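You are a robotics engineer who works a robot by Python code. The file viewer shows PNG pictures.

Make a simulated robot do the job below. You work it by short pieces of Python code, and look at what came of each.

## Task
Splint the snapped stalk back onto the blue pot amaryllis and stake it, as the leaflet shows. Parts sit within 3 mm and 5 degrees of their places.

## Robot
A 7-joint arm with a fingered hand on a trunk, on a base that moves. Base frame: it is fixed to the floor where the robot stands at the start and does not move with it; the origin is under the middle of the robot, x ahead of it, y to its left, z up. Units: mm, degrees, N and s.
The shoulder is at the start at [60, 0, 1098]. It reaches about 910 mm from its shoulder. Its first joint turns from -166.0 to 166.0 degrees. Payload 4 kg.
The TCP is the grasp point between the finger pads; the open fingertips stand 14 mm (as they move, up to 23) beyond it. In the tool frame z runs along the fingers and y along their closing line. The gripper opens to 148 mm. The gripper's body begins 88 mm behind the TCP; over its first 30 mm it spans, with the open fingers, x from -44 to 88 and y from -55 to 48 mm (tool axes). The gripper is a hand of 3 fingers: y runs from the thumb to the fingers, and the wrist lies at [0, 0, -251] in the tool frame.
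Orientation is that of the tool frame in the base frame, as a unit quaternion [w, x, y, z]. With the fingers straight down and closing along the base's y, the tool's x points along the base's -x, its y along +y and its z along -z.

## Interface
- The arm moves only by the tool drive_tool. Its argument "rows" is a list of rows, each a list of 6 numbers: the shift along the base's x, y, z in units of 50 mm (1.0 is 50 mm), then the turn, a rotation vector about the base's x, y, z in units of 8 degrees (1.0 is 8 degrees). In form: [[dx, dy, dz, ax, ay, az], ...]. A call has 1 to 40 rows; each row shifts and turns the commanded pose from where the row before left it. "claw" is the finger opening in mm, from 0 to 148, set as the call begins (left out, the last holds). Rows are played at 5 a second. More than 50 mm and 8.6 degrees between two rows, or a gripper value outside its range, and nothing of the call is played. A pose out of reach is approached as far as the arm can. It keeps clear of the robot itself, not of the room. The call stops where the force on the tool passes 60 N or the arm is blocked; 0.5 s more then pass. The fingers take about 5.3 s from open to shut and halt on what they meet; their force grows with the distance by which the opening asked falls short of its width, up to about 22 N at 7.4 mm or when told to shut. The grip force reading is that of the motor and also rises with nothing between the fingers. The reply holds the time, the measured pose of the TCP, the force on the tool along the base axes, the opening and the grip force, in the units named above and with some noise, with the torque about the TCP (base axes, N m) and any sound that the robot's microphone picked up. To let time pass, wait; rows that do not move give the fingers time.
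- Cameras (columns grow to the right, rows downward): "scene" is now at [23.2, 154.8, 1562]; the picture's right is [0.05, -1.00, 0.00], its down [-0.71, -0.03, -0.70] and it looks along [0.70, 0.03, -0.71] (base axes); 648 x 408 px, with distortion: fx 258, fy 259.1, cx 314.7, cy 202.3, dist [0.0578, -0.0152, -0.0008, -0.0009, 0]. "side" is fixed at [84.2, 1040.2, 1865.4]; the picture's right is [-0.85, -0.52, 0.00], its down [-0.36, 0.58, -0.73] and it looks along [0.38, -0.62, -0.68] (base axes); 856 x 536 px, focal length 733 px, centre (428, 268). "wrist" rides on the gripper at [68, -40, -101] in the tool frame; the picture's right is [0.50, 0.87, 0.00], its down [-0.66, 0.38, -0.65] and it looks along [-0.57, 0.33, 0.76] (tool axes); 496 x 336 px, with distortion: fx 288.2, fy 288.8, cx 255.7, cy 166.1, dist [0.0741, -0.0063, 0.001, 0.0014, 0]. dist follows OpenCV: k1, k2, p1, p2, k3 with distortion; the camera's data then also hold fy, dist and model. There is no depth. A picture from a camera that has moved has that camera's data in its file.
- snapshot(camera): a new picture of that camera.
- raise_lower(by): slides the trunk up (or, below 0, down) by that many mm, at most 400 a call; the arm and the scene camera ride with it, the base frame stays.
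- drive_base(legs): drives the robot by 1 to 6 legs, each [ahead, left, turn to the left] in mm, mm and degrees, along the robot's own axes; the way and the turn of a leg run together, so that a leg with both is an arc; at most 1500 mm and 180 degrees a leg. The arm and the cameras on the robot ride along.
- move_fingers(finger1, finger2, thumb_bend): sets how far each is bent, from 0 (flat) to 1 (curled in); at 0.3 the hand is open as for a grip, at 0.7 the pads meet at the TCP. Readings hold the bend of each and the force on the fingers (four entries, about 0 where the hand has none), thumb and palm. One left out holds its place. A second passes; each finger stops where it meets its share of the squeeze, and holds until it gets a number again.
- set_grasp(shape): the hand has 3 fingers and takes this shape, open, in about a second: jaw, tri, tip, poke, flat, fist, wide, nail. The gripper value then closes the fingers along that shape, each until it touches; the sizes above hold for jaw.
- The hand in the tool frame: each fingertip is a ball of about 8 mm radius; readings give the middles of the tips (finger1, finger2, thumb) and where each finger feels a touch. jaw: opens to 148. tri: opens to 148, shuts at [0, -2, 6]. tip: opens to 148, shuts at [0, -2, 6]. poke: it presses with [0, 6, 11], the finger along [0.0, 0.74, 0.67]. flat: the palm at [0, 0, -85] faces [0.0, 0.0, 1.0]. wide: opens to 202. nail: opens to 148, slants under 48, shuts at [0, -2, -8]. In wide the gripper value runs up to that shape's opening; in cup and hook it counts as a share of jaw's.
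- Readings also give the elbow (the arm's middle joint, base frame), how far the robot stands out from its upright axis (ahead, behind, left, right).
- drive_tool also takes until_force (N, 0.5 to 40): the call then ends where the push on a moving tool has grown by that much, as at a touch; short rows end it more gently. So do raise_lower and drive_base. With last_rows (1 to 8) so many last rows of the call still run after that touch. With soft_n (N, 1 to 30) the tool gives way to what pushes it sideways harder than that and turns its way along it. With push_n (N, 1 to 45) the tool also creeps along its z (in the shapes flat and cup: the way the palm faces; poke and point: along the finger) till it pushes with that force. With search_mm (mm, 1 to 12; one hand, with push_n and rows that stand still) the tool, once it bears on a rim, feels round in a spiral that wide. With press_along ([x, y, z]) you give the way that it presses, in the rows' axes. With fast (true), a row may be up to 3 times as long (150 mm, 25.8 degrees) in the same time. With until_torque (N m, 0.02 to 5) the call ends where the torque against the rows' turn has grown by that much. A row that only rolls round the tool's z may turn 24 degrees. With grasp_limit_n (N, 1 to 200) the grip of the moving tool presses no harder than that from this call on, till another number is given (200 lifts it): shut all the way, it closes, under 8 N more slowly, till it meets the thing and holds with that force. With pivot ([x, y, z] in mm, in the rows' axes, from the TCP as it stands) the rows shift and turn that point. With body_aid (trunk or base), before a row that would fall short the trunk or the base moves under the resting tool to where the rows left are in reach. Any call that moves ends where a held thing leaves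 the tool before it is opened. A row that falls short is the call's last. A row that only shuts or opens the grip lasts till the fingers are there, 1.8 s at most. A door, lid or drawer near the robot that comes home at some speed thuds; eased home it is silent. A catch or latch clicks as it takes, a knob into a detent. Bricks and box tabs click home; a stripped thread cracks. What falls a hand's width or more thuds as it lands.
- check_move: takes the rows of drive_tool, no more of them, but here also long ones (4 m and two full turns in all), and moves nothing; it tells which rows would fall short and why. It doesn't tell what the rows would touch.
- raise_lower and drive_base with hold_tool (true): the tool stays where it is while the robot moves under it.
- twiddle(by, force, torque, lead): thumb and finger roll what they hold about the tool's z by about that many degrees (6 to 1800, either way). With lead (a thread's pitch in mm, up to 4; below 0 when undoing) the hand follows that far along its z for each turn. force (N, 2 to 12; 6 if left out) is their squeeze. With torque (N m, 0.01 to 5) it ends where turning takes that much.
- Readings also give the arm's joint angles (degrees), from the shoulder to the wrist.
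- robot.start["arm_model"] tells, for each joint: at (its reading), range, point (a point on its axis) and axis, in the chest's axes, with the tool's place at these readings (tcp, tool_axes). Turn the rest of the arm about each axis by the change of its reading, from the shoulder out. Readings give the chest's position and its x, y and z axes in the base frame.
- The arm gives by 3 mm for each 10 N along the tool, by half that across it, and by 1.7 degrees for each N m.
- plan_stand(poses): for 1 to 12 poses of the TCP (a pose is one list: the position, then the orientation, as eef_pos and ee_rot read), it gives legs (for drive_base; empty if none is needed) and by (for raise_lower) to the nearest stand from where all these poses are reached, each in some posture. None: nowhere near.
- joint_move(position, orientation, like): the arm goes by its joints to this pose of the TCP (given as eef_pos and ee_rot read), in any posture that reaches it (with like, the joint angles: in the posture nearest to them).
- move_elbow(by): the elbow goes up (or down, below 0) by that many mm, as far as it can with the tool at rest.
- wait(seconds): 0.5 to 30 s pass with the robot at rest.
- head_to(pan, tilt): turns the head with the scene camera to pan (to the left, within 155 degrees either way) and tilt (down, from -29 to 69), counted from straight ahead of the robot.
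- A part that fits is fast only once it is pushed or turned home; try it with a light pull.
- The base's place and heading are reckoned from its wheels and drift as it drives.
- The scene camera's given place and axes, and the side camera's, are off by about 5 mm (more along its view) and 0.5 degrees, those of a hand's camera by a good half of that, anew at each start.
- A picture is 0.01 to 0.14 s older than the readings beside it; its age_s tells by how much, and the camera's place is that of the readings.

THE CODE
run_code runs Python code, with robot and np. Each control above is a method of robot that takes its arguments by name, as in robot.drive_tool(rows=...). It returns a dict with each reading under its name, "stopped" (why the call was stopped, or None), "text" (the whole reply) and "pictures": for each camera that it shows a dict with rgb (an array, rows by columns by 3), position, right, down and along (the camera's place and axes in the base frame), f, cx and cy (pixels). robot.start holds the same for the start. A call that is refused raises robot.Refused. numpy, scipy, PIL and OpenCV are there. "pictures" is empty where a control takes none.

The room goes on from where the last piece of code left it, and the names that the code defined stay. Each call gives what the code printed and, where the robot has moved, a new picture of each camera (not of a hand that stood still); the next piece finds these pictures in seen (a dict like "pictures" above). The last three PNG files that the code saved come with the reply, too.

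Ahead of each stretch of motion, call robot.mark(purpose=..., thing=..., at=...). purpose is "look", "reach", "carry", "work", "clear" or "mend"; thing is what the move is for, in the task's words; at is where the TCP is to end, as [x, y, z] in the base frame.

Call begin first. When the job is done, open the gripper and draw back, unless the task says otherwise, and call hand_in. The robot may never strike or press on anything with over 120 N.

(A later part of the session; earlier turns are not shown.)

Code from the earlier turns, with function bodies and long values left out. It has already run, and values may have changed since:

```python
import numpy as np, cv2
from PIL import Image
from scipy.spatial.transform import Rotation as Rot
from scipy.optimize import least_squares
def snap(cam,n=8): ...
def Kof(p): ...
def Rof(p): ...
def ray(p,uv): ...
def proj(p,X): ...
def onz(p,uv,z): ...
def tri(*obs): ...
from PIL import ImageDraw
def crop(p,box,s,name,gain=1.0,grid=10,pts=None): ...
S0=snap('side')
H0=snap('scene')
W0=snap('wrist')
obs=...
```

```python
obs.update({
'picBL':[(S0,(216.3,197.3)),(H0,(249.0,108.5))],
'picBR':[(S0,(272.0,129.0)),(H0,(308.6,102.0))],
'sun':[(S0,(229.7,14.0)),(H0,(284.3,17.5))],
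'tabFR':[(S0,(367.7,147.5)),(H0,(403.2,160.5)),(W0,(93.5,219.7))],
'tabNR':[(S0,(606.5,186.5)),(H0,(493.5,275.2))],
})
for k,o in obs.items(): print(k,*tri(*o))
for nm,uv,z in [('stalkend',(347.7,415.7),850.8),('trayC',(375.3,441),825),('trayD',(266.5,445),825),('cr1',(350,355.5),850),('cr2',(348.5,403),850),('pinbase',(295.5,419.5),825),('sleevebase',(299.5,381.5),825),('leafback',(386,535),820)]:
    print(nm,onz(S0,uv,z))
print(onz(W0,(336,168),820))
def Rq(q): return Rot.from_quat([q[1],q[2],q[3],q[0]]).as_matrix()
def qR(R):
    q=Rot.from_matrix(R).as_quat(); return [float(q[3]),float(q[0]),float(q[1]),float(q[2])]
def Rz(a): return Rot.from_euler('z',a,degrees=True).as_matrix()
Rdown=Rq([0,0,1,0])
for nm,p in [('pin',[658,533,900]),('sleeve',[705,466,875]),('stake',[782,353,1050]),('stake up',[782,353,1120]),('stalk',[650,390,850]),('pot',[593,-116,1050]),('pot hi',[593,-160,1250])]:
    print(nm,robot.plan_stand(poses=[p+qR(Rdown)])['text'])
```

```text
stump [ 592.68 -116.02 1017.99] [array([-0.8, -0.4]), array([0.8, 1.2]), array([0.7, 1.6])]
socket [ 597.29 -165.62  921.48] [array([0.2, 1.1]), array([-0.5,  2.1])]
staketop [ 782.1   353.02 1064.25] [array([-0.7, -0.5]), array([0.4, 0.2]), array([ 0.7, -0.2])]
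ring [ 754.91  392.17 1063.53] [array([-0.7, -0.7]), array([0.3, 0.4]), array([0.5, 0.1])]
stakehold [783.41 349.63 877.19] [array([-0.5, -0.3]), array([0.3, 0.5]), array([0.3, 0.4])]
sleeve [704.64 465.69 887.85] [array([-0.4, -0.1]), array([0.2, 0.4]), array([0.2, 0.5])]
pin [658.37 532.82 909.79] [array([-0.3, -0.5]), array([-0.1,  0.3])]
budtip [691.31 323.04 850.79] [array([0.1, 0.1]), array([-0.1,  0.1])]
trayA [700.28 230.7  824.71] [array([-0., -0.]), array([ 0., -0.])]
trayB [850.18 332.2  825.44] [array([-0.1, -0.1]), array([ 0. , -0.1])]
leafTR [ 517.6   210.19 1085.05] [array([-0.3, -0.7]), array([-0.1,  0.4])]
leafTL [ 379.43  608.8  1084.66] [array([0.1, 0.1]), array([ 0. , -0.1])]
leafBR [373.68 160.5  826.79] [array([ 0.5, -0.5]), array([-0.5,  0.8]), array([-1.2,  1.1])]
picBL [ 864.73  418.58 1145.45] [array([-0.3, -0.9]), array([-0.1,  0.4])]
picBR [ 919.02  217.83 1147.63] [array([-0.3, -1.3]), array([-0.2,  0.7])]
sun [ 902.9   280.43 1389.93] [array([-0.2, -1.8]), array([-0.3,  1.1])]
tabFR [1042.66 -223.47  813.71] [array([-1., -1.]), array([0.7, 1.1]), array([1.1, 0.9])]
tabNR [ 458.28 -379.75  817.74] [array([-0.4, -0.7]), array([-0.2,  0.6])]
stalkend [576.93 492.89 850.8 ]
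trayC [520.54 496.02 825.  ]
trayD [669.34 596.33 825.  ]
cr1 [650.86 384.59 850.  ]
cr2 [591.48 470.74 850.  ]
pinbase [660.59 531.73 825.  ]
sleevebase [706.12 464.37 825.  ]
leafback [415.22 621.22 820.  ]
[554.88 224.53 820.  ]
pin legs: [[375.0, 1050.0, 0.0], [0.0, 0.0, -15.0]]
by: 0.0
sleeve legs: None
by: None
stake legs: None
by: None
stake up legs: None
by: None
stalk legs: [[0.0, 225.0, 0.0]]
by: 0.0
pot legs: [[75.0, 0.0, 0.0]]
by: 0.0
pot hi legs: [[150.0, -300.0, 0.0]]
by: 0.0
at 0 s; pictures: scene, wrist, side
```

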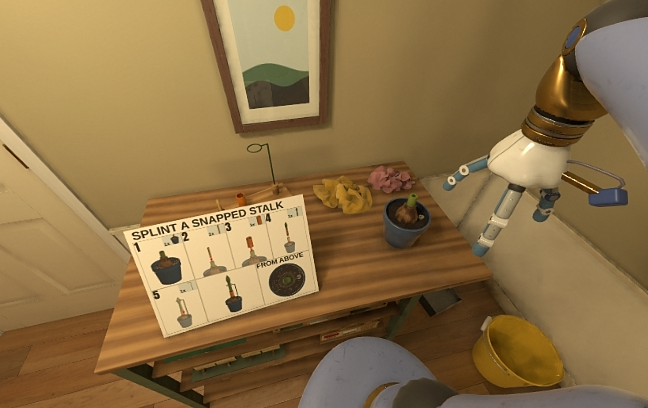

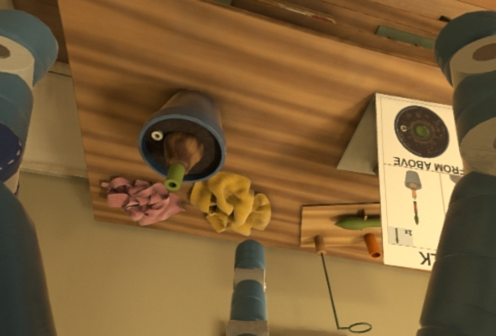

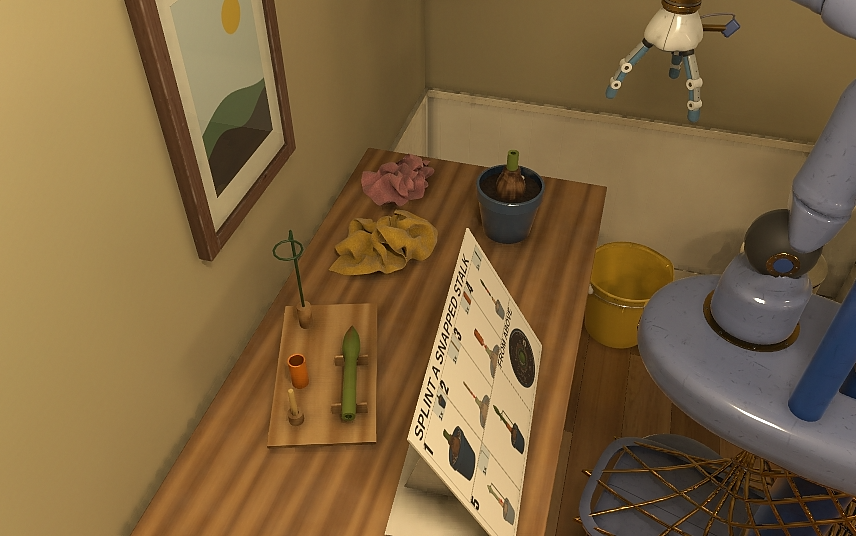

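```python
AM=robot.start['arm_model']
AX=[np.array(a)/np.linalg.norm(a) for a in AM['axis']];PT=[np.array(a) for a in AM['point']];Q0=np.array(AM['at']);RG=np.array(AM['range'])
def fk(q,chest,Rc=np.eye(3)):
    R=np.eye(3);t=np.zeros(3);pts=[]
    for i in range(7):
        pts.append(R@PT[i]+t)
        Ri=Rot.from_rotvec(AX[i]*np.radians(q[i]-Q0[i])).as_matrix()
        t=R@(PT[i]-Ri@PT[i])+t;R=R@Ri
    p=R@np.array(AM['tcp'])+t;Rt=R@np.array(AM['tool_axes']).T
    return Rc@p+chest,Rc@Rt,np.array(pts)@Rc.T+chest
def ik(p,R,chest,q0,up=0.002):
    def f(q):
        a,b,pts=fk(q,chest)
        return np.r_[a-p,np.degrees(Rot.from_matrix(b@R.T).as_rotvec())*4,up*(pts[3][2]-2000)]
    s=least_squares(f,q0);return s.x,np.abs(s.fun[:6]).max(),fk(s.x,chest)[2]
def Ry(a): return Rot.from_euler('y',a,degrees=True).as_matrix()
def Rx(a): return Rot.from_euler('x',a,degrees=True).as_matrix()
def Rh(head,tilt,roll=0): return Rz(head)@Ry(-tilt)@Rdown@Rz(roll)
def segd(a,b,c,d):
    s=np.linspace(0,1,60)[:,None];A=a+(b-a)*s;B=c+(d-c)*s
    return np.linalg.norm(A[:,None]-B[None],axis=2).min()
LT=(np.array([517.6,210,1085]),np.array([379,609,1085]))
print('platform',[onz(H0,uv,920) for uv in [(365,337),(330,352),(305,388),(410,352),(440,383)]],[onz(S0,uv,920) for uv in [(640,325),(680,400),(780,445),(680,283)]])
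print('table corners',onz(H0,(95,372),817),onz(H0,(148,199),817))
for chest in [np.array([14,180,1150.]),np.array([0,225,1150.])]:
    sh=chest+[60,0,0];print(chest)
    def hd(p): return np.degrees(np.arctan2(p[1]-sh[1],p[0]-sh[0]))
    L=[]
    for nm,p in [('pin',[658,533,903]),('pin up',[658,533,980]),('sleeve',[705,466,880]),('sleeve up',[705,466,960]),('pot',[593,-116,1130])]:
        L.append((nm,p,Rh(hd(p),15),-90))
    for tl in [0,15,30]:
        for rl in [0,10]:
            R=Rz(-56)@Rx(rl)@Ry(tl)@Rdown@Rz(180)
            L.append((f'stalk {tl} {rl} {R[:,2]}',[628,417,856],R,160))
        L.append((f'stalk place {tl}',[593,-116,1110],Rh(-30,90-tl,180),90))
    for tl in [20,30,45]:
        L.append((f'stake {tl}',[783,352,990],Rh(12,90-tl,180),90))
        L.append((f'stake place {tl}',[597,-165,1060],Rh(-18,90-tl,180),90))
    for nm,p,R,j7 in L:
        q,e,pts=ik(np.array(p,float),R,chest,np.array([-hd(p),50,0,60,0,60,j7]))
        print(nm,q.round(0),round(e,1),'elbow',pts[3].round(0),'wrist',pts[5].round(0),'leaf',round(segd(pts[3],pts[5],*LT)),round(segd(pts[5],np.array(p),*LT)))
r=robot.check_move(rows=[[4,0,-2,0,0,0]]);print(r['text'])
```

```text
platform [array([227.28,  48.86, 920.  ]), array([193.38, 128.64, 920.  ]), array([127.95, 178.9 , 920.  ]), array([202.8 , -46.54, 920.  ]), array([150.76, -94.6 , 920.  ])] [array([221.47, 109.47, 920.  ]), array([112.48, 230.9 , 920.  ]), array([-41.05, 234.  , 920.  ]), array([194.4 , -30.16, 920.  ])]
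table corners [160.81 687.31 817.  ] [738.71 854.45 817.  ]
[  14.  180. 1150.]
pin [-31.  63.  -0.  56.   0.  46. -90.] 0.0 elbow [ 345.  344. 1270.] wrist [ 602.  499. 1145.] leaf 124 185
pin up [-31.  57.  -0.  54.   0.  54. -90.] 0.0 elbow [ 333.  336. 1303.] wrist [ 602.  499. 1222.] leaf 177 204
sleeve [-24.  68.  -0.  50.   0.  47. -90.] 0.0 elbow [ 371.  314. 1243.] wrist [ 646.  439. 1122.] leaf 108 200
sleeve up [-24.  61.  -0.  49.   0.  55. -90.] 0.0 elbow [ 358.  309. 1281.] wrist [ 646.  439. 1202.] leaf 161 220
pot [ 30.  32.  -0.  72.   0.  61. -90.] 0.0 elbow [ 257.   76. 1416.] wrist [ 537.  -84. 1372.] leaf 393 337
stalk 0 0 [ 0.  0. -1.] [-23.  64.  -0.  62.   0.  54. 169.] 0.0 elbow [ 367.  305. 1265.] wrist [ 628.  417. 1107.] leaf 103 172
stalk 0 10 [ 0.14  0.1  -0.98] [-22.  57.  -0.  77.   3.  36. 166.] 0.0 elbow [ 354.  295. 1302.] wrist [ 592.  393. 1103.] leaf 94 131
stalk place 0 [ 29.  34.  -0. 129.   1. -73.  90.] 0.0 elbow [ 264.   73. 1409.] wrist [ 376.    9. 1110.] leaf 247 246
stalk 15 0 [-0.14  0.21 -0.97] [-17.  68.  -0.  54.  16.  63. 155.] 0.0 elbow [ 385.  277. 1242.] wrist [ 664.  363. 1098.] leaf 95 187
stalk 15 10 [-0.01  0.31 -0.95] [-16.  61.  -0.  71.  24.  46. 144.] 0.0 elbow [ 374.  266. 1282.] wrist [ 629.  340. 1094.] leaf 93 148
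stalk place 15 [ 29.  24.  -0. 128.   1. -47.  90.] 0.0 elbow [ 222.   96. 1443.] wrist [ 383.    5. 1175.] leaf 261 258
stalk 30 0 [-0.28  0.41 -0.87] [-12.  76.  -0.  42.  29.  76. 147.] 0.0 elbow [ 402.  250. 1193.] wrist [ 698.  313. 1073.] leaf 65 204
stalk 30 10 [-0.15  0.5  -0.85] [-11.  68.  -0.  60.  36.  61. 134.] 0.0 elbow [ 395.  241. 1240.] wrist [ 667.  292. 1070.] leaf 76 169
stalk place 30 [ 29.  19.  -0. 121.   1. -19.  89.] 0.0 elbow [ 198.  110. 1457.] wrist [ 405.   -7. 1235.] leaf 287 280
stake 20 [-14.  52.  -0.  95.   4. -37.  88.] 0.0 elbow [ 353.  252. 1328.] wrist [ 553.  303. 1076.] leaf 44 64
stake place 20 [ 42.  33.  -0. 118. -34. -44. 107.] 0.0 elbow [ 234.   35. 1411.] wrist [ 373.  -92. 1146.] leaf 340 335
stake 30 [-14.  49.  -0.  91.   6. -21.  86.] 0.0 elbow [ 344.  249. 1342.] wrist [ 571.  307. 1115.] leaf 79 87
stake place 30 [ 41.  30.  -0. 114. -45. -29. 119.] 0.0 elbow [ 224.   48. 1424.] wrist [ 391.  -98. 1185.] leaf 348 340
stake 45 [-14.  49.  -0.  80. -14.   6. 106.] 0.0 elbow [ 344.  248. 1343.] wrist [ 610.  315. 1167.] leaf 135 147
stake place 45 [ 39.  29.  -0. 103.  73.  16.   3.] 0.0 elbow [ 224.   57. 1428.] wrist [ 428. -110. 1237.] leaf 365 352
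[   0.  225. 1150.]
pin [-27.  61.  -0.  60.   0.  44. -90.] 0.0 elbow [ 338.  368. 1281.] wrist [ 600.  503. 1145.] leaf 128 184
pin up [-27.  55.  -0.  58.   0.  52. -90.] 0.0 elbow [ 323.  360. 1315.] wrist [ 600.  503. 1222.] leaf 182 204
sleeve [-21.  67.  -0.  52.   0.  46. -90.] 0.0 elbow [ 363.  338. 1249.] wrist [ 644.  443. 1122.] leaf 111 200
sleeve up [-21.  60.  -0.  52.   0.  53. -90.] 0.0 elbow [ 350.  333. 1287.] wrist [ 644.  443. 1202.] leaf 164 220
pot [ 33.  40.  -0.  59.   0.  66. -90.] 0.0 elbow [ 265.   94. 1386.] wrist [ 538.  -81. 1372.] leaf 376 337
stalk 0 0 [ 0.  0. -1.] [-19.  63.  -0.  63.   0.  54. 165.] 0.0 elbow [ 361.  327. 1268.] wrist [ 628.  417. 1107.] leaf 104 172
stalk 0 10 [ 0.14  0.1  -0.98] [-18.  57.  -0.  78.   5.  36. 160.] 0.0 elbow [ 348.  316. 1304.] wrist [ 592.  393. 1103.] leaf 94 131
stalk place 0 [ 34.  37.  -0. 122.  -5. -69.  92.] 0.0 elbow [ 251.   95. 1398.] wrist [ 376.    9. 1110.] leaf 247 246
stalk 15 0 [-0.14  0.21 -0.97] [-13.  69.  -0.  54.  16.  64. 151.] 0.0 elbow [ 378.  298. 1239.] wrist [ 664.  363. 1098.] leaf 94 187
stalk 15 10 [-0.01  0.31 -0.95] [-11.  61.  -0.  70.  24.  48. 140.] 0.0 elbow [ 367.  287. 1279.] wrist [ 629.  340. 1094.] leaf 92 148
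stalk place 15 [ 34.  28.  -0. 120.  -6. -43.  93.] 0.0 elbow [ 217.  118. 1431.] wrist [ 383.    5. 1175.] leaf 261 258
stalk 30 0 [-0.28  0.41 -0.87] [ -8.  79.  -0.  37.  27.  80. 145.] 0.0 elbow [ 394.  271. 1181.] wrist [ 698.  313. 1073.] leaf 58 204
stalk 30 10 [-0.15  0.5  -0.85] [ -6.  70.  -0.  57.  35.  65. 131.] 0.0 elbow [ 387.  261. 1232.] wrist [ 667.  292. 1070.] leaf 72 169
stalk place 30 [ 34.  23.  -0. 113. -12. -17. 100.] 0.0 elbow [ 198.  132. 1445.] wrist [ 405.   -7. 1235.] leaf 287 280
stake 20 [ -9.  53.  -0.  94.  -5. -37.  93.] 0.0 elbow [ 346.  270. 1325.] wrist [ 553.  303. 1076.] leaf 43 64
stake place 20 [ 45.  38.  -0. 108. -41. -41. 113.] 0.0 elbow [ 225.   58. 1394.] wrist [ 373.  -92. 1146.] leaf 339 335
stake 30 [ -9.  50.  -0.  90.  -7. -20.  95.] 0.0 elbow [ 337.  269. 1339.] wrist [ 571.  307. 1115.] leaf 79 87
stake place 30 [ 44.  35.  -0. 104. -56. -28. 129.] 0.0 elbow [ 219.   70. 1405.] wrist [ 391.  -98. 1185.] leaf 347 340
stake 45 [-9. 50. -0. 79. 16.  7. 72.] 0.0 elbow [ 337.  270. 1339.] wrist [ 610.  315. 1167.] leaf 134 147
stake place 45 [42. 34. -0. 93. 61. 19. 13.] 0.0 elbow [ 223.   77. 1407.] wrist [ 428. -110. 1237.] leaf 362 352
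every row is in reach
fingertips at the last pose, as now bent (base frame): [[459.0, -83.0, 1124.0], [601.0, -83.0, 1124.0], [530.0, -206.0, 1124.0]]
at 0 s; pictures: scene, wrist, side
```

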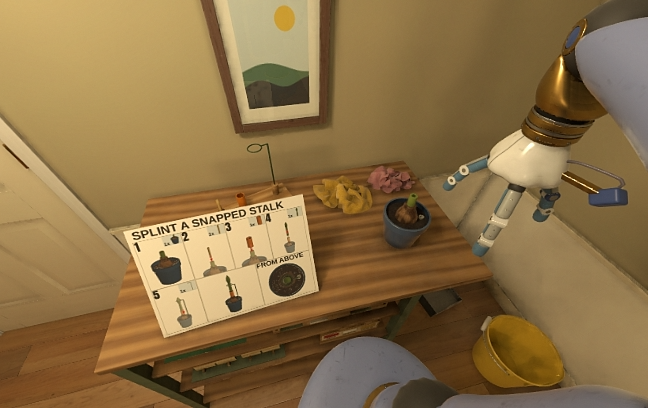

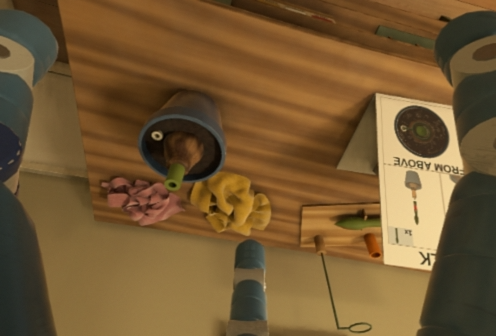

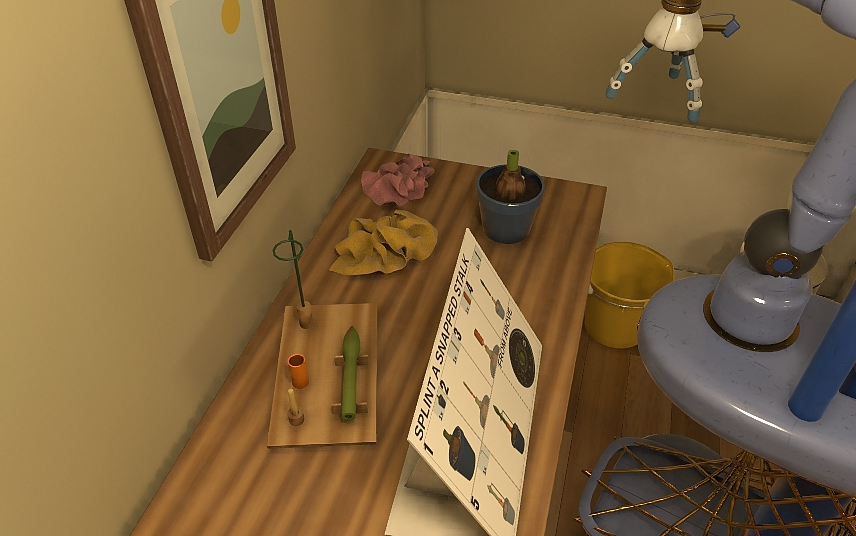

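```python
robot.mark(purpose='reach',thing='splint pin',at=[658,533,905])
r=robot.drive_base(legs=[[4,212,0]]);print(r['stopped'])
r=robot.raise_lower(by=50);print(r['text'])
```

```text
None
clock: 3.5
eef_pos: [331.7, 84.1, 1279.7]
ee_rot: [0.0, 0.002, 1.0, 0.0]
contact_force: [-0.1, 0.1, -0.6]
ft_torque: [0.0, -0.01, 0.03]
grip_width: 147.8
grip_force: 0.0
shape: jaw
bend: [0.3, 0.3, 0.3]
finger forces: [0.0, 0.1, 0.1, 0.0, 0.1, 0.0]
fingertips: [[71.5, 40.9, 6.6], [-71.0, 41.1, 5.4], [-0.3, -82.4, 6.0]]
joint angles: [-12.7, -12.6, -29.8, 99.1, -6.2, 91.8, -106.7]
elbow: [26.9, 180.4, 1481.3]
trunk travel left (down, up): [-583.0, 7.0]
robot x, y, heading: [1.1, 210.2, -0.1]
stands out: [413.0, 289.0, 332.0, 299.0]
chest position: [2.9, 207.9, 1149.0]
chest axes: [[1.0, -0.0026, 0.0], [0.0026, 1.0, -0.0001], [0.0, 0.0001, 1.0]]
head pan, tilt: [2.6, 45.6]
at 4 s; pictures: scene, wrist, side
```

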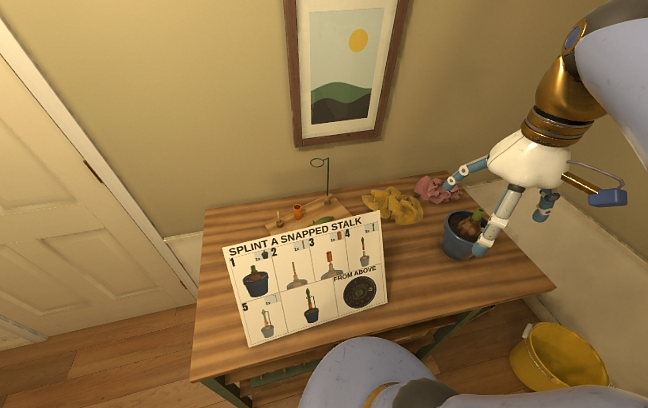

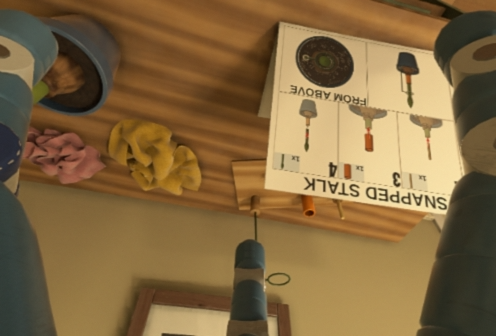

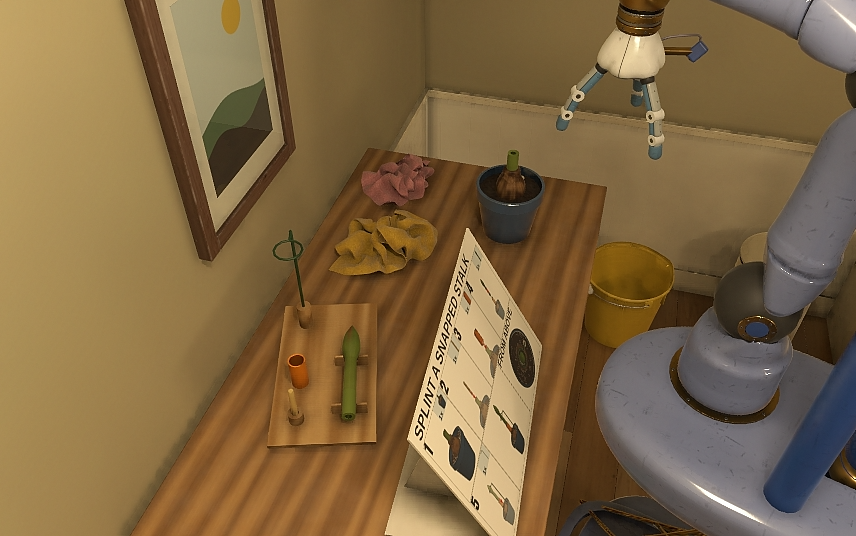

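```python
def snap(cam,n=8):
    rs=[robot.snapshot(camera=cam) for i in range(n)]
    ps=[r['pictures'][cam] for r in rs]
    p=dict(ps[-1]); p['rgbf']=np.mean([q['rgb'].astype(np.float32) for q in ps],0); p['rgb']=p['rgbf'].round().astype(np.uint8)
    for k in ['position','right','down','along']:
        p[k]=np.mean([q[k] for q in ps],0)
    p['sd']=np.std([q['position'] for q in ps],0)
    p['r']={k:v for k,v in rs[-1].items() if k!='pictures'}
    if 'eef_pos' in rs[0]:
        p['tcp']=np.mean([r['eef_pos'] for r in rs],0);p['tcpsd']=np.std([r['eef_pos'] for r in rs],0)
        p['R']=Rot.from_matrix([Rq(r['ee_rot']) for r in rs]).mean().as_matrix()
    return p
S1=snap('side');H1=snap('scene');W1=snap('wrist')
print(W1['r'],W1['sd'],W1.get('tcpsd'),W1['position'])
crop(W1,(255,15,465,225),6,'a.png',1.0,grid=0)
Image.open('a.png').rotate(180).save('a.png')
crop(H1,(255,145,355,240),10,'b.png',1.2)
crop(S1,(540,0,720,170),6,'c.png',1.2)
```

```text
{'stopped': None, 'text': 'taken', 'taken': ''} [0. 0. 0.] None [ 264.4   45.8 1380.6]
at 4 s; pictures: a.png, b.png, c.png
```

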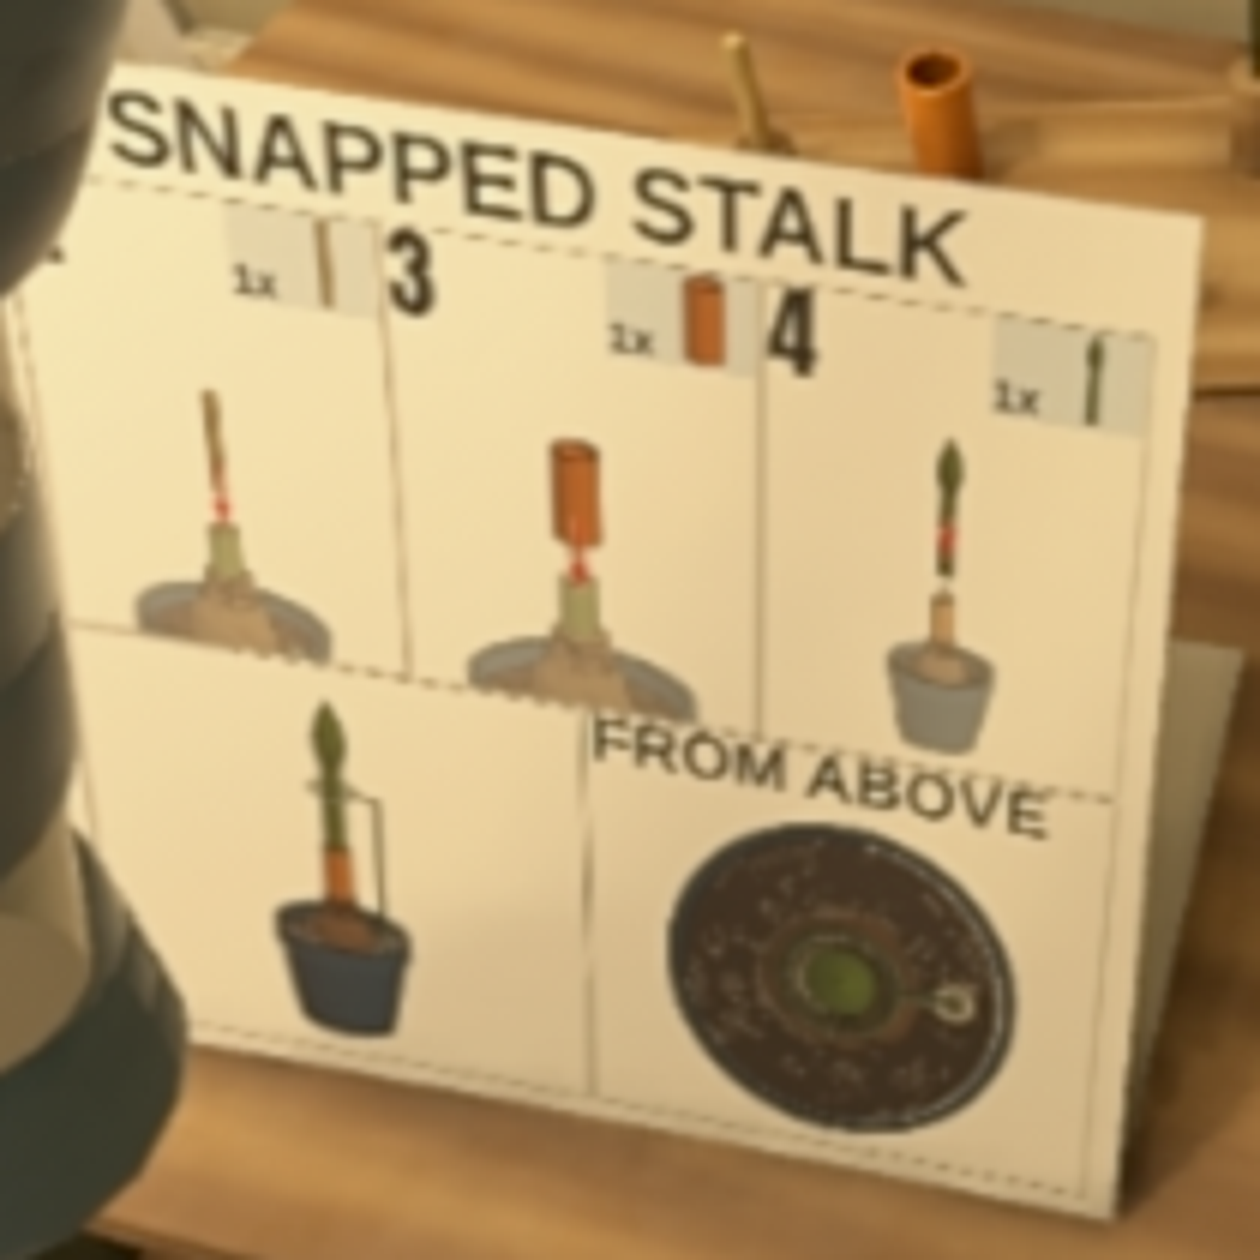

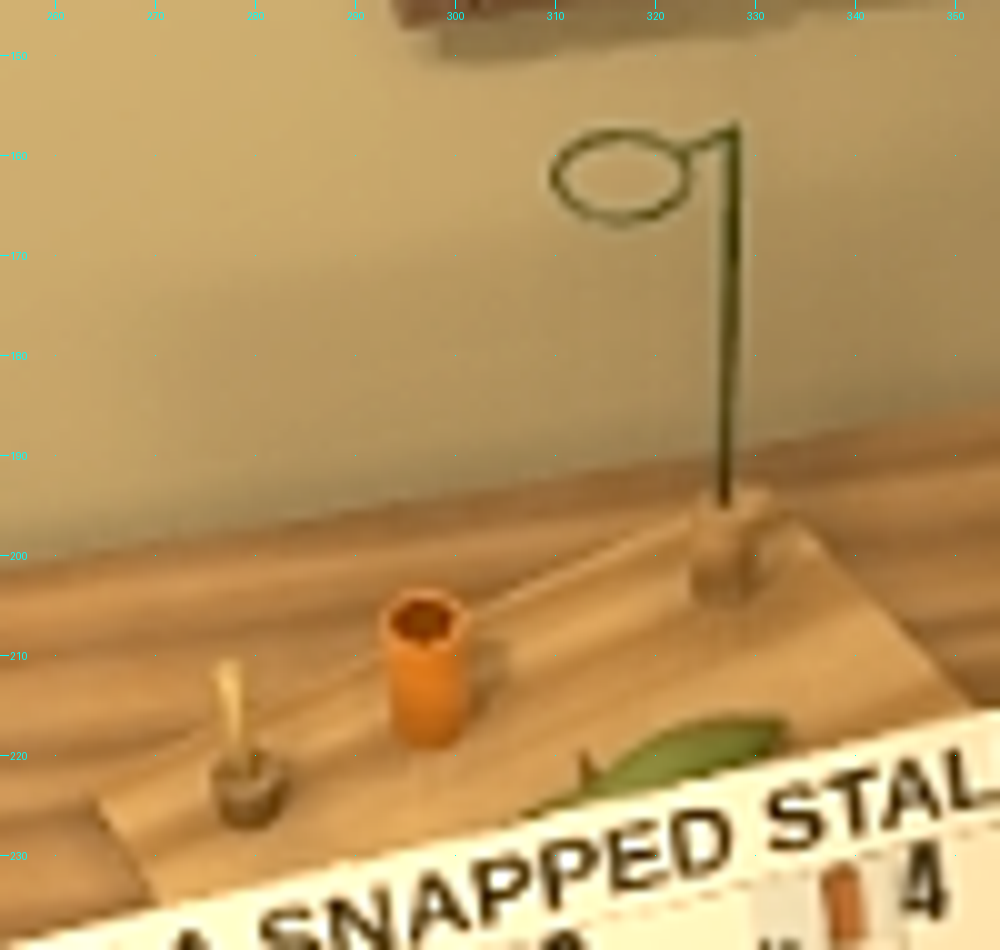

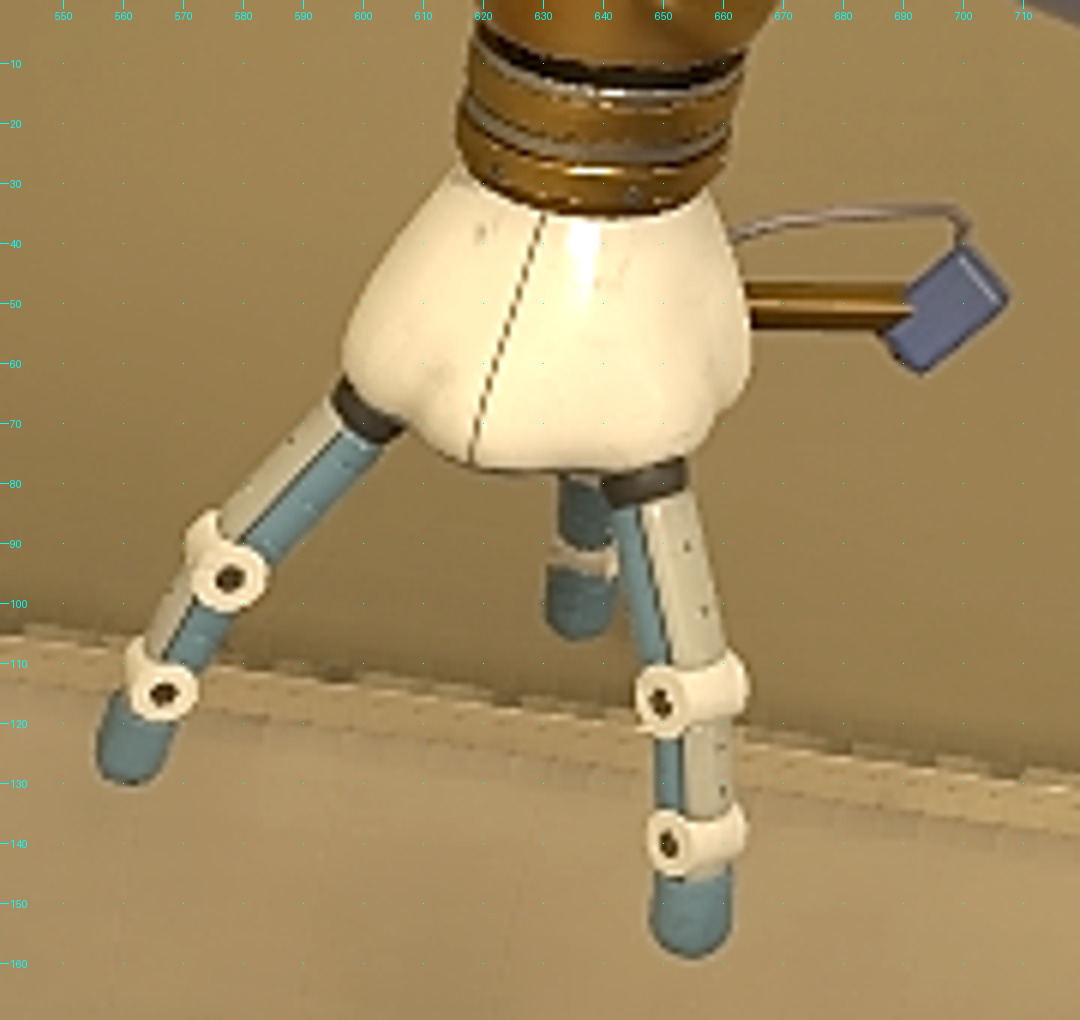

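```python
from scipy.interpolate import PchipInterpolator
RCT=Rdown.T@Rof(W0).T   # camera axes in tool
TCT=np.array([68.0,-39.2,-100.6])
def pose_of(p):
    R=Rof(p).T@RCT.T; return p['position']-R@TCT,R
def now(): return pose_of(robot.snapshot(camera='wrist')['pictures']['wrist'])
print(pose_of(W0),now(),r['eef_pos'])
def path(wps,start=None,v=36,w=7.0):
    p0,R0=start or now()
    P=[np.array(p0,float)];Rs=[R0]
    for p,R in wps: P.append(np.array(p,float));Rs.append(Rs[-1] if R is None else R)
    d=[max(np.linalg.norm(P[i+1]-P[i])/v,np.degrees(Rot.from_matrix(Rs[i+1]@Rs[i].T).magnitude())/w,1e-3) for i in range(len(P)-1)]
    s=np.r_[0,np.cumsum(d)]
    Q=[Rot.from_matrix(R).as_quat() for R in Rs]
    for i in range(1,len(Q)):
        if Q[i]@Q[i-1]<0:Q[i]=-Q[i]
    fp=PchipInterpolator(s,np.array(P));fq=PchipInterpolator(s,np.array(Q))
    ss=np.linspace(0,s[-1],400);pp=fp(ss);rr=Rot.from_quat(fq(ss))
    c=np.r_[0,np.cumsum(np.maximum(np.linalg.norm(np.diff(pp,axis=0),axis=1)/v,np.degrees((rr[1:]*rr[:-1].inv()).magnitude())/w)+1e-9)]
    n=1
    while True:
        k=np.arange(n);prof=np.minimum(1,np.minimum(k+1,n-k)/3.)
        if prof.sum()>=c[-1]:break
        n+=1
    t=np.interp(np.r_[0,np.cumsum(prof)]/prof.sum()*c[-1],c,ss)
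    pp=fp(t);rr=Rot.from_quat(fq(t))
    rows=np.c_[np.diff(pp,axis=0)/50,np.degrees((rr[1:]*rr[:-1].inv()).as_rotvec())/8]
    return rows.tolist(),pp,rr.as_matrix()
LAST=r
def brief(r):
    print('stop:',r['stopped'])
    for k in r:
        if k not in ['stopped','text','pictures','shape','robot x, y, heading','stands out','chest axes','head pan, tilt','trunk travel left (down, up)','ee_rot']: print(' ',k,r[k],end=';')
    print()
def go(wps,start=None,v=36,w=7.0,pad=0,**kw):
    global LAST
    rows,pp,rr=path(wps,start,v,w);rows+= [[0]*6]*pad
    for i in range(0,len(rows),40):
        LAST=robot.drive_tool(rows=rows[i:i+40],**kw)
        if LAST['stopped']:break
    brief(LAST)
    p,R=now();print('now',p,'err',p-pp[-1],np.degrees(Rot.from_matrix(R@rr[-1].T).as_rotvec()))
    return LAST
STK=(np.array([783,350,830.]),np.array([782,353,1064.]));RING=np.array([755,392,1064.])
def sim(wps,start=None,q=None,every=2,**kw):
    rows,pp,rr=path(wps,start,**kw);q=np.array(LAST['joint angles']) if q is None else q;ch=np.array(LAST['chest position'])
    for i,(p,R) in enumerate(zip(pp,rr)):
        if i%every and i!=len(pp)-1: continue
        q,e,pts=ik(p,R,ch,q);cam=p+R@np.array([76,-44,-110])
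        print(i,p.round(0),q.round(0),round(e,1),'elb',pts[3].round(0),'leaf: fore',round(segd(pts[3],pts[5],*LT)),'hand',round(segd(pts[5],p,*LT)),'cam',round(segd(cam,cam,*LT)),'| ring hand',round(segd(pts[5],p,RING,RING)),'cam',round(min(segd(cam,cam,*STK),segd(cam,cam,RING,RING))))
    if start is None and len(rows)<=40: print(len(rows),robot.check_move(rows=rows)['text'])
    return q
Rpin=Rh(28,14)
sim([([500,300,1225],Rh(15,11)),([612,462,1130],Rpin),([655,530,1000],Rpin),([658,533,905],Rpin)])
```

```text
(array([ 329.9, -123.6, 1229.3]), array([[-1., -0., -0.],
       [ 0.,  1., -0.],
       [-0.,  0., -1.]])) (array([ 332.49,   84.38, 1279.82]), array([[-1.  ,  0.01, -0.  ],
       [ 0.01,  1.  , -0.  ],
       [ 0.  , -0.  , -1.  ]])) [331.7, 84.1, 1279.7]
0 [ 332.   84. 1280.] [  25.  -11.    0.   99.   -0.   91. -114.] 0.0 elb [  40.  219. 1487.] leaf: fore 498 hand 297 cam 436 | ring hand 565 cam 691
2 [ 355.  112. 1277.] [  19.  -10.    0.   99.    1.   89. -110.] 0.0 elb [  41.  215. 1487.] leaf: fore 484 hand 270 cam 410 | ring hand 533 cam 662
4 [ 399.  167. 1266.] [   8.   -7.   -0.   99.    1.   84. -103.] 0.0 elb [  55.  209. 1488.] leaf: fore 456 hand 221 cam 360 | ring hand 467 cam 601
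6 [ 442.  222. 1251.] [179.   3. 180.  97.   1.  78. -98.] 0.0 elb [  82.  208. 1487.] leaf: fore 427 hand 179 cam 311 | ring hand 402 cam 538
8 [ 484.  278. 1233.] [351.   3. 360.  94.   1.  73. -95.] 0.0 elb [ 118.  217. 1483.] leaf: fore 398 hand 148 cam 266 | ring hand 340 cam 476
10 [ 524.  333. 1212.] [345.  11. 360.  88.   1.  69. -93.] 0.0 elb [ 161.  234. 1472.] leaf: fore 373 hand 135 cam 225 | ring hand 281 cam 413
12 [ 562.  387. 1186.] [341.  20. 360.  81.   1.  66. -94.] 0.0 elb [ 204.  257. 1453.] leaf: fore 347 hand 142 cam 191 | ring hand 228 cam 351
14 [ 597.  439. 1151.] [337.  30. 360.  72.   1.  65. -95.] 0.0 elb [ 245.  285. 1424.] leaf: fore 317 hand 164 cam 165 | ring hand 187 cam 290
16 [ 626.  484. 1104.] [334.  40. 360.  63.   1.  63. -92.] 0.0 elb [ 282.  314. 1385.] leaf: fore 276 hand 191 cam 147 | ring hand 163 cam 235
18 [ 647.  518. 1045.] [332.  50. 360.  56.   0.  61. -90.] 0.0 elb [ 310.  339. 1340.] leaf: fore 227 hand 208 cam 140 | ring hand 167 cam 193
20 [656. 531. 976.] [331.  57. 360.  55.  -0.  54. -89.] 0.0 elb [ 327.  352. 1304.] leaf: fore 176 hand 204 cam 145 | ring hand 175 cam 175
22 [658. 533. 917.] [331.  62. 360.  56.  -0.  49. -89.] 0.0 elb [ 338.  359. 1277.] leaf: fore 135 hand 191 cam 166 | ring hand 179 cam 184
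23 [658. 533. 905.] [331.  63. 360.  56.  -0.  47. -89.] 0.0 elb [ 340.  360. 1271.] leaf: fore 127 hand 189 cam 173 | ring hand 179 cam 188
23 every row is in reach
fingertips at the last pose, as now bent (base frame): [[580.0, 537.0, 882.0], [701.0, 602.0, 917.0], [699.0, 461.0, 899.0]]
at 4 s; pictures: scene, wrist, side
```

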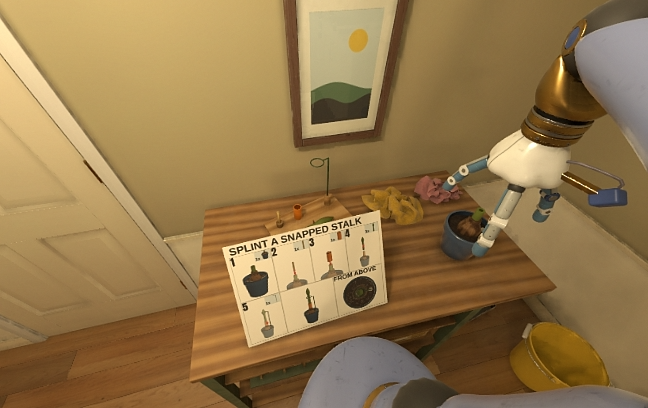

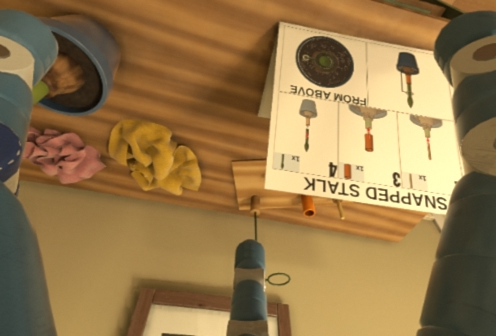

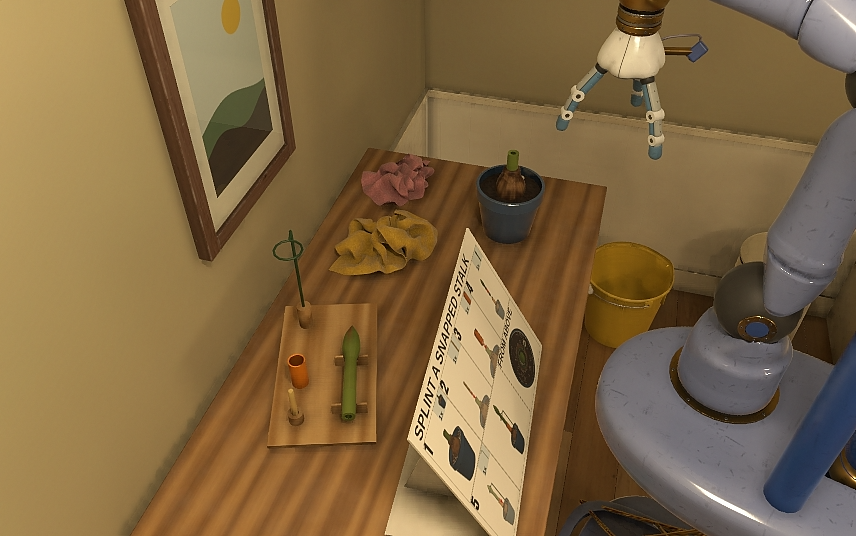

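```python
robot.mark(purpose='reach',thing='splint pin',at=[658,533,905])
go([([500,300,1225],Rh(15,11)),([612,462,1130],Rpin),([648,520,1030],Rpin)],claw=60)
W2=snap('wrist');crop(W2,(0,0,496,336),3,'a.png',1.2,grid=20)
```

```text
stop: None
  clock 8.0;  eef_pos [649.3, 518.8, 1028.2];  contact_force [0.6, 1.0, -0.2];  ft_torque [0.01, 0.04, -0.02];  grip_width 59.3;  grip_force 0.1;  bend [0.54, 0.54, 0.54];  finger forces [0.0, 0.1, 0.1, 0.0, 0.0, 0.0];  fingertips [[33.4, 18.6, 6.6], [-33.1, 19.6, 6.2], [0.0, -37.6, 6.0]];  joint angles [-31.5, 50.8, -7.3, 56.6, 6.9, 59.0, -93.7];  elbow [305.6, 353.4, 1333.5];  joints allow a turn about the tool's z of [290.0, -90.0];  chest position [3.0, 208.0, 1149.4];
now [ 649.9   517.54 1029.06] err [ 1.9  -2.46 -0.94] [-0.22  0.17  0.23]
at 8 s; pictures: scene, wrist, side, a.png
```

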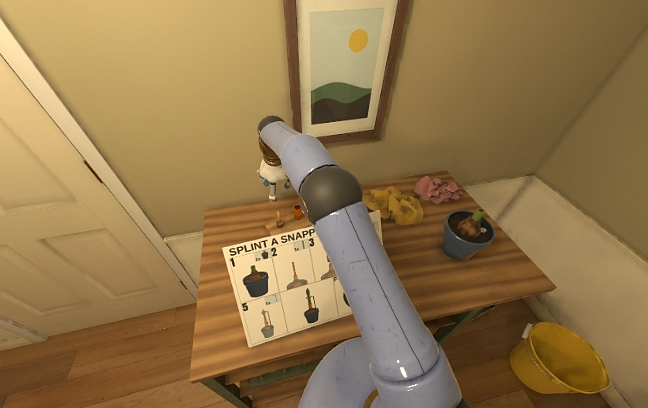

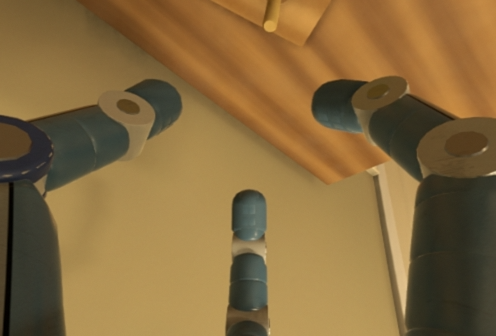

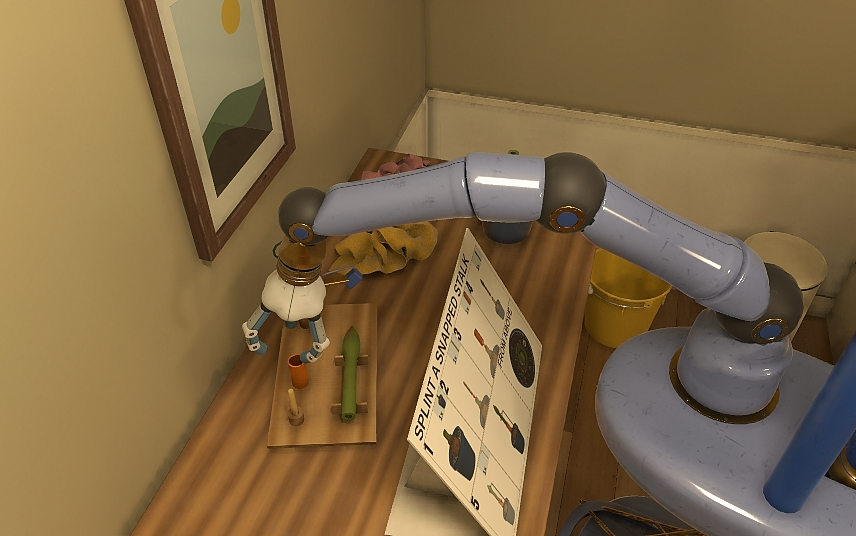

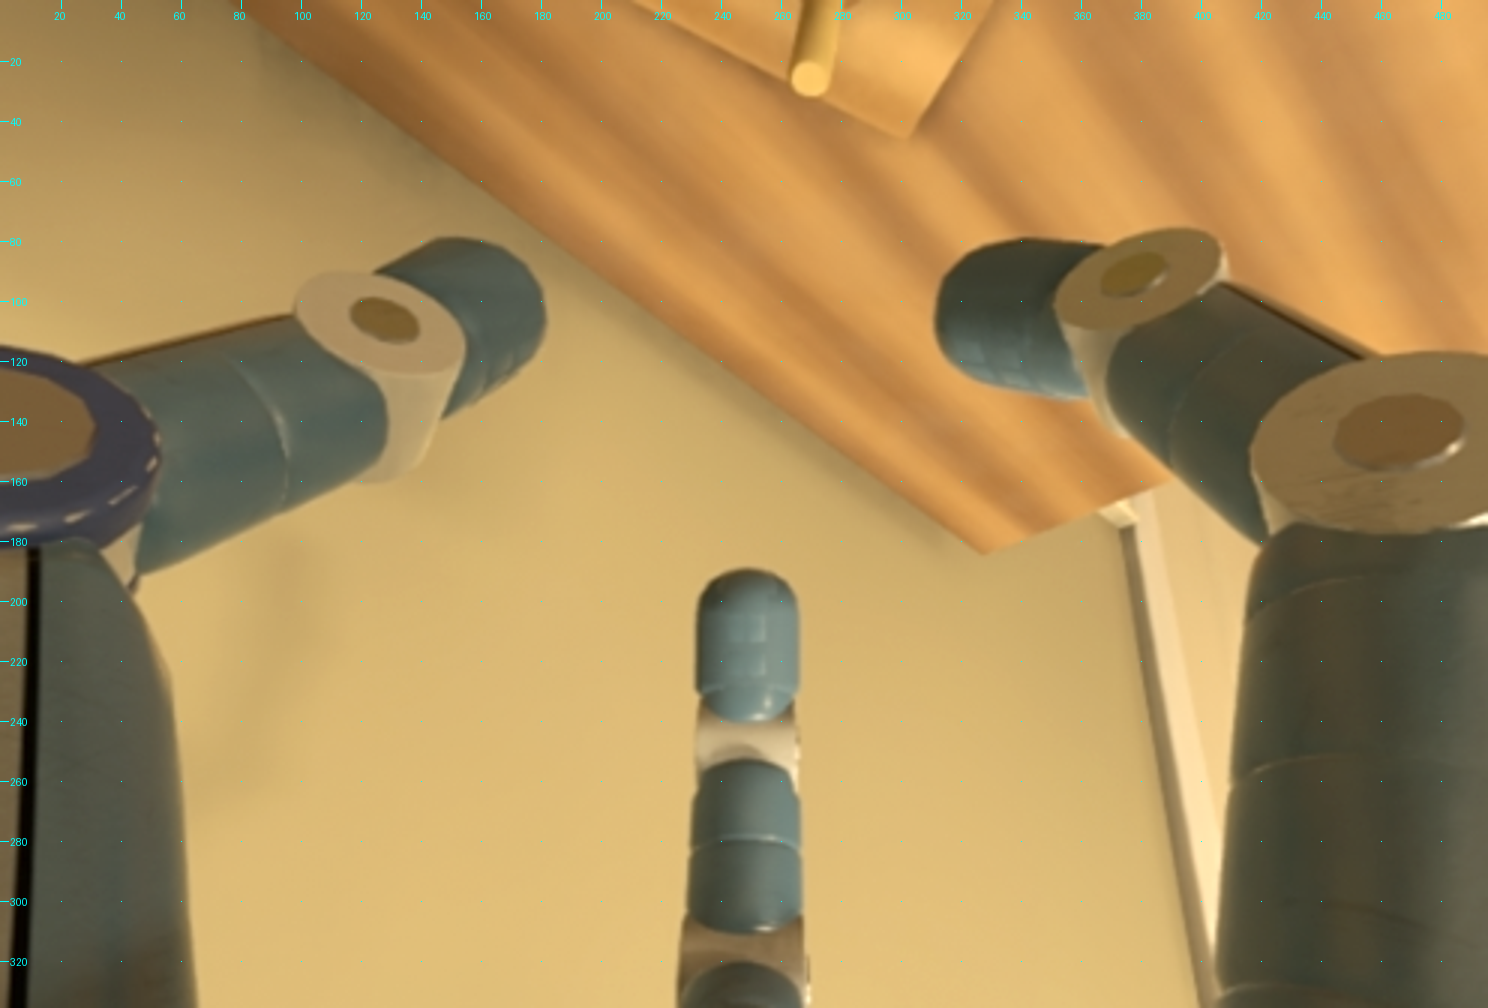

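```python
print(LAST['text'])
def toolcam(p,t=None,Rc=None):
    q=dict(p);Rc=RCT if Rc is None else Rc
    q['position']=TCT if t is None else t;q['right'],q['down'],q['along']=Rc.T;return q
def circ(c,n,r,k=40):
    n=np.array(n,float);n/=np.linalg.norm(n);a=np.cross(n,[0.3,0.9,0.1]);a/=np.linalg.norm(a);b=np.cross(n,a)
    t=np.linspace(0,2*np.pi,k,endpoint=False)[:,None];return np.array(c)+r*(np.cos(t)*a+np.sin(t)*b)
def ball(p,c,r=8): return proj(p,circ(c,np.array(c)-p['position'],r))
W2['tips']=np.array(LAST['fingertips']);W0['tips']=W1['tips']=np.array(robot.start['fingertips'])
T=toolcam(W2);crop(T,(120,60,380,250),5,'a.png',1.2,pts=np.vstack([ball(T,c) for c in W2['tips']]))
T=toolcam(W0);crop(T,(0,0,496,336),3,'b.png',1.2,grid=20,pts=np.vstack([ball(T,c) for c in W0['tips']]))
crop(W2,(240,0,320,60),12,'c.png',1.0,pts=proj(W2,circ([658.4,532.8,909.8],[0,0,1],4)))
print(tri((S0,(290.0,390.3)),(H0,(216.3,199.2)),(W2,(269.6,25.8))))
```

```text
clock: 8.0
eef_pos: [649.3, 518.8, 1028.2]
ee_rot: [0.118, -0.243, 0.962, 0.029]
contact_force: [0.6, 1.0, -0.2]
ft_torque: [0.01, 0.04, -0.02]
grip_width: 59.3
grip_force: 0.1
shape: jaw
bend: [0.54, 0.54, 0.54]
finger forces: [0.0, 0.1, 0.1, 0.0, 0.0, 0.0]
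fingertips: [[33.4, 18.6, 6.6], [-33.1, 19.6, 6.2], [0.0, -37.6, 6.0]]
joint angles: [-31.5, 50.8, -7.3, 56.6, 6.9, 59.0, -93.7]
elbow: [305.6, 353.4, 1333.5]
joints allow a turn about the tool's z of: [290.0, -90.0]
trunk travel left (down, up): [-583.0, 7.0]
robot x, y, heading: [1.1, 210.3, -0.1]
stands out: [682.0, 289.0, 374.0, 299.0]
chest position: [3.0, 208.0, 1149.4]
chest axes: [[1.0, -0.0026, -0.0002], [0.0026, 1.0, -0.0001], [0.0002, 0.0001, 1.0]]
head pan, tilt: [2.6, 45.6]
(array([660.29, 529.13, 905.12]), [array([ 0.6, -0.8]), array([1.5, 0.9]), array([2.7, 9.8])])
at 8 s; pictures: a.png, b.png, c.png
```

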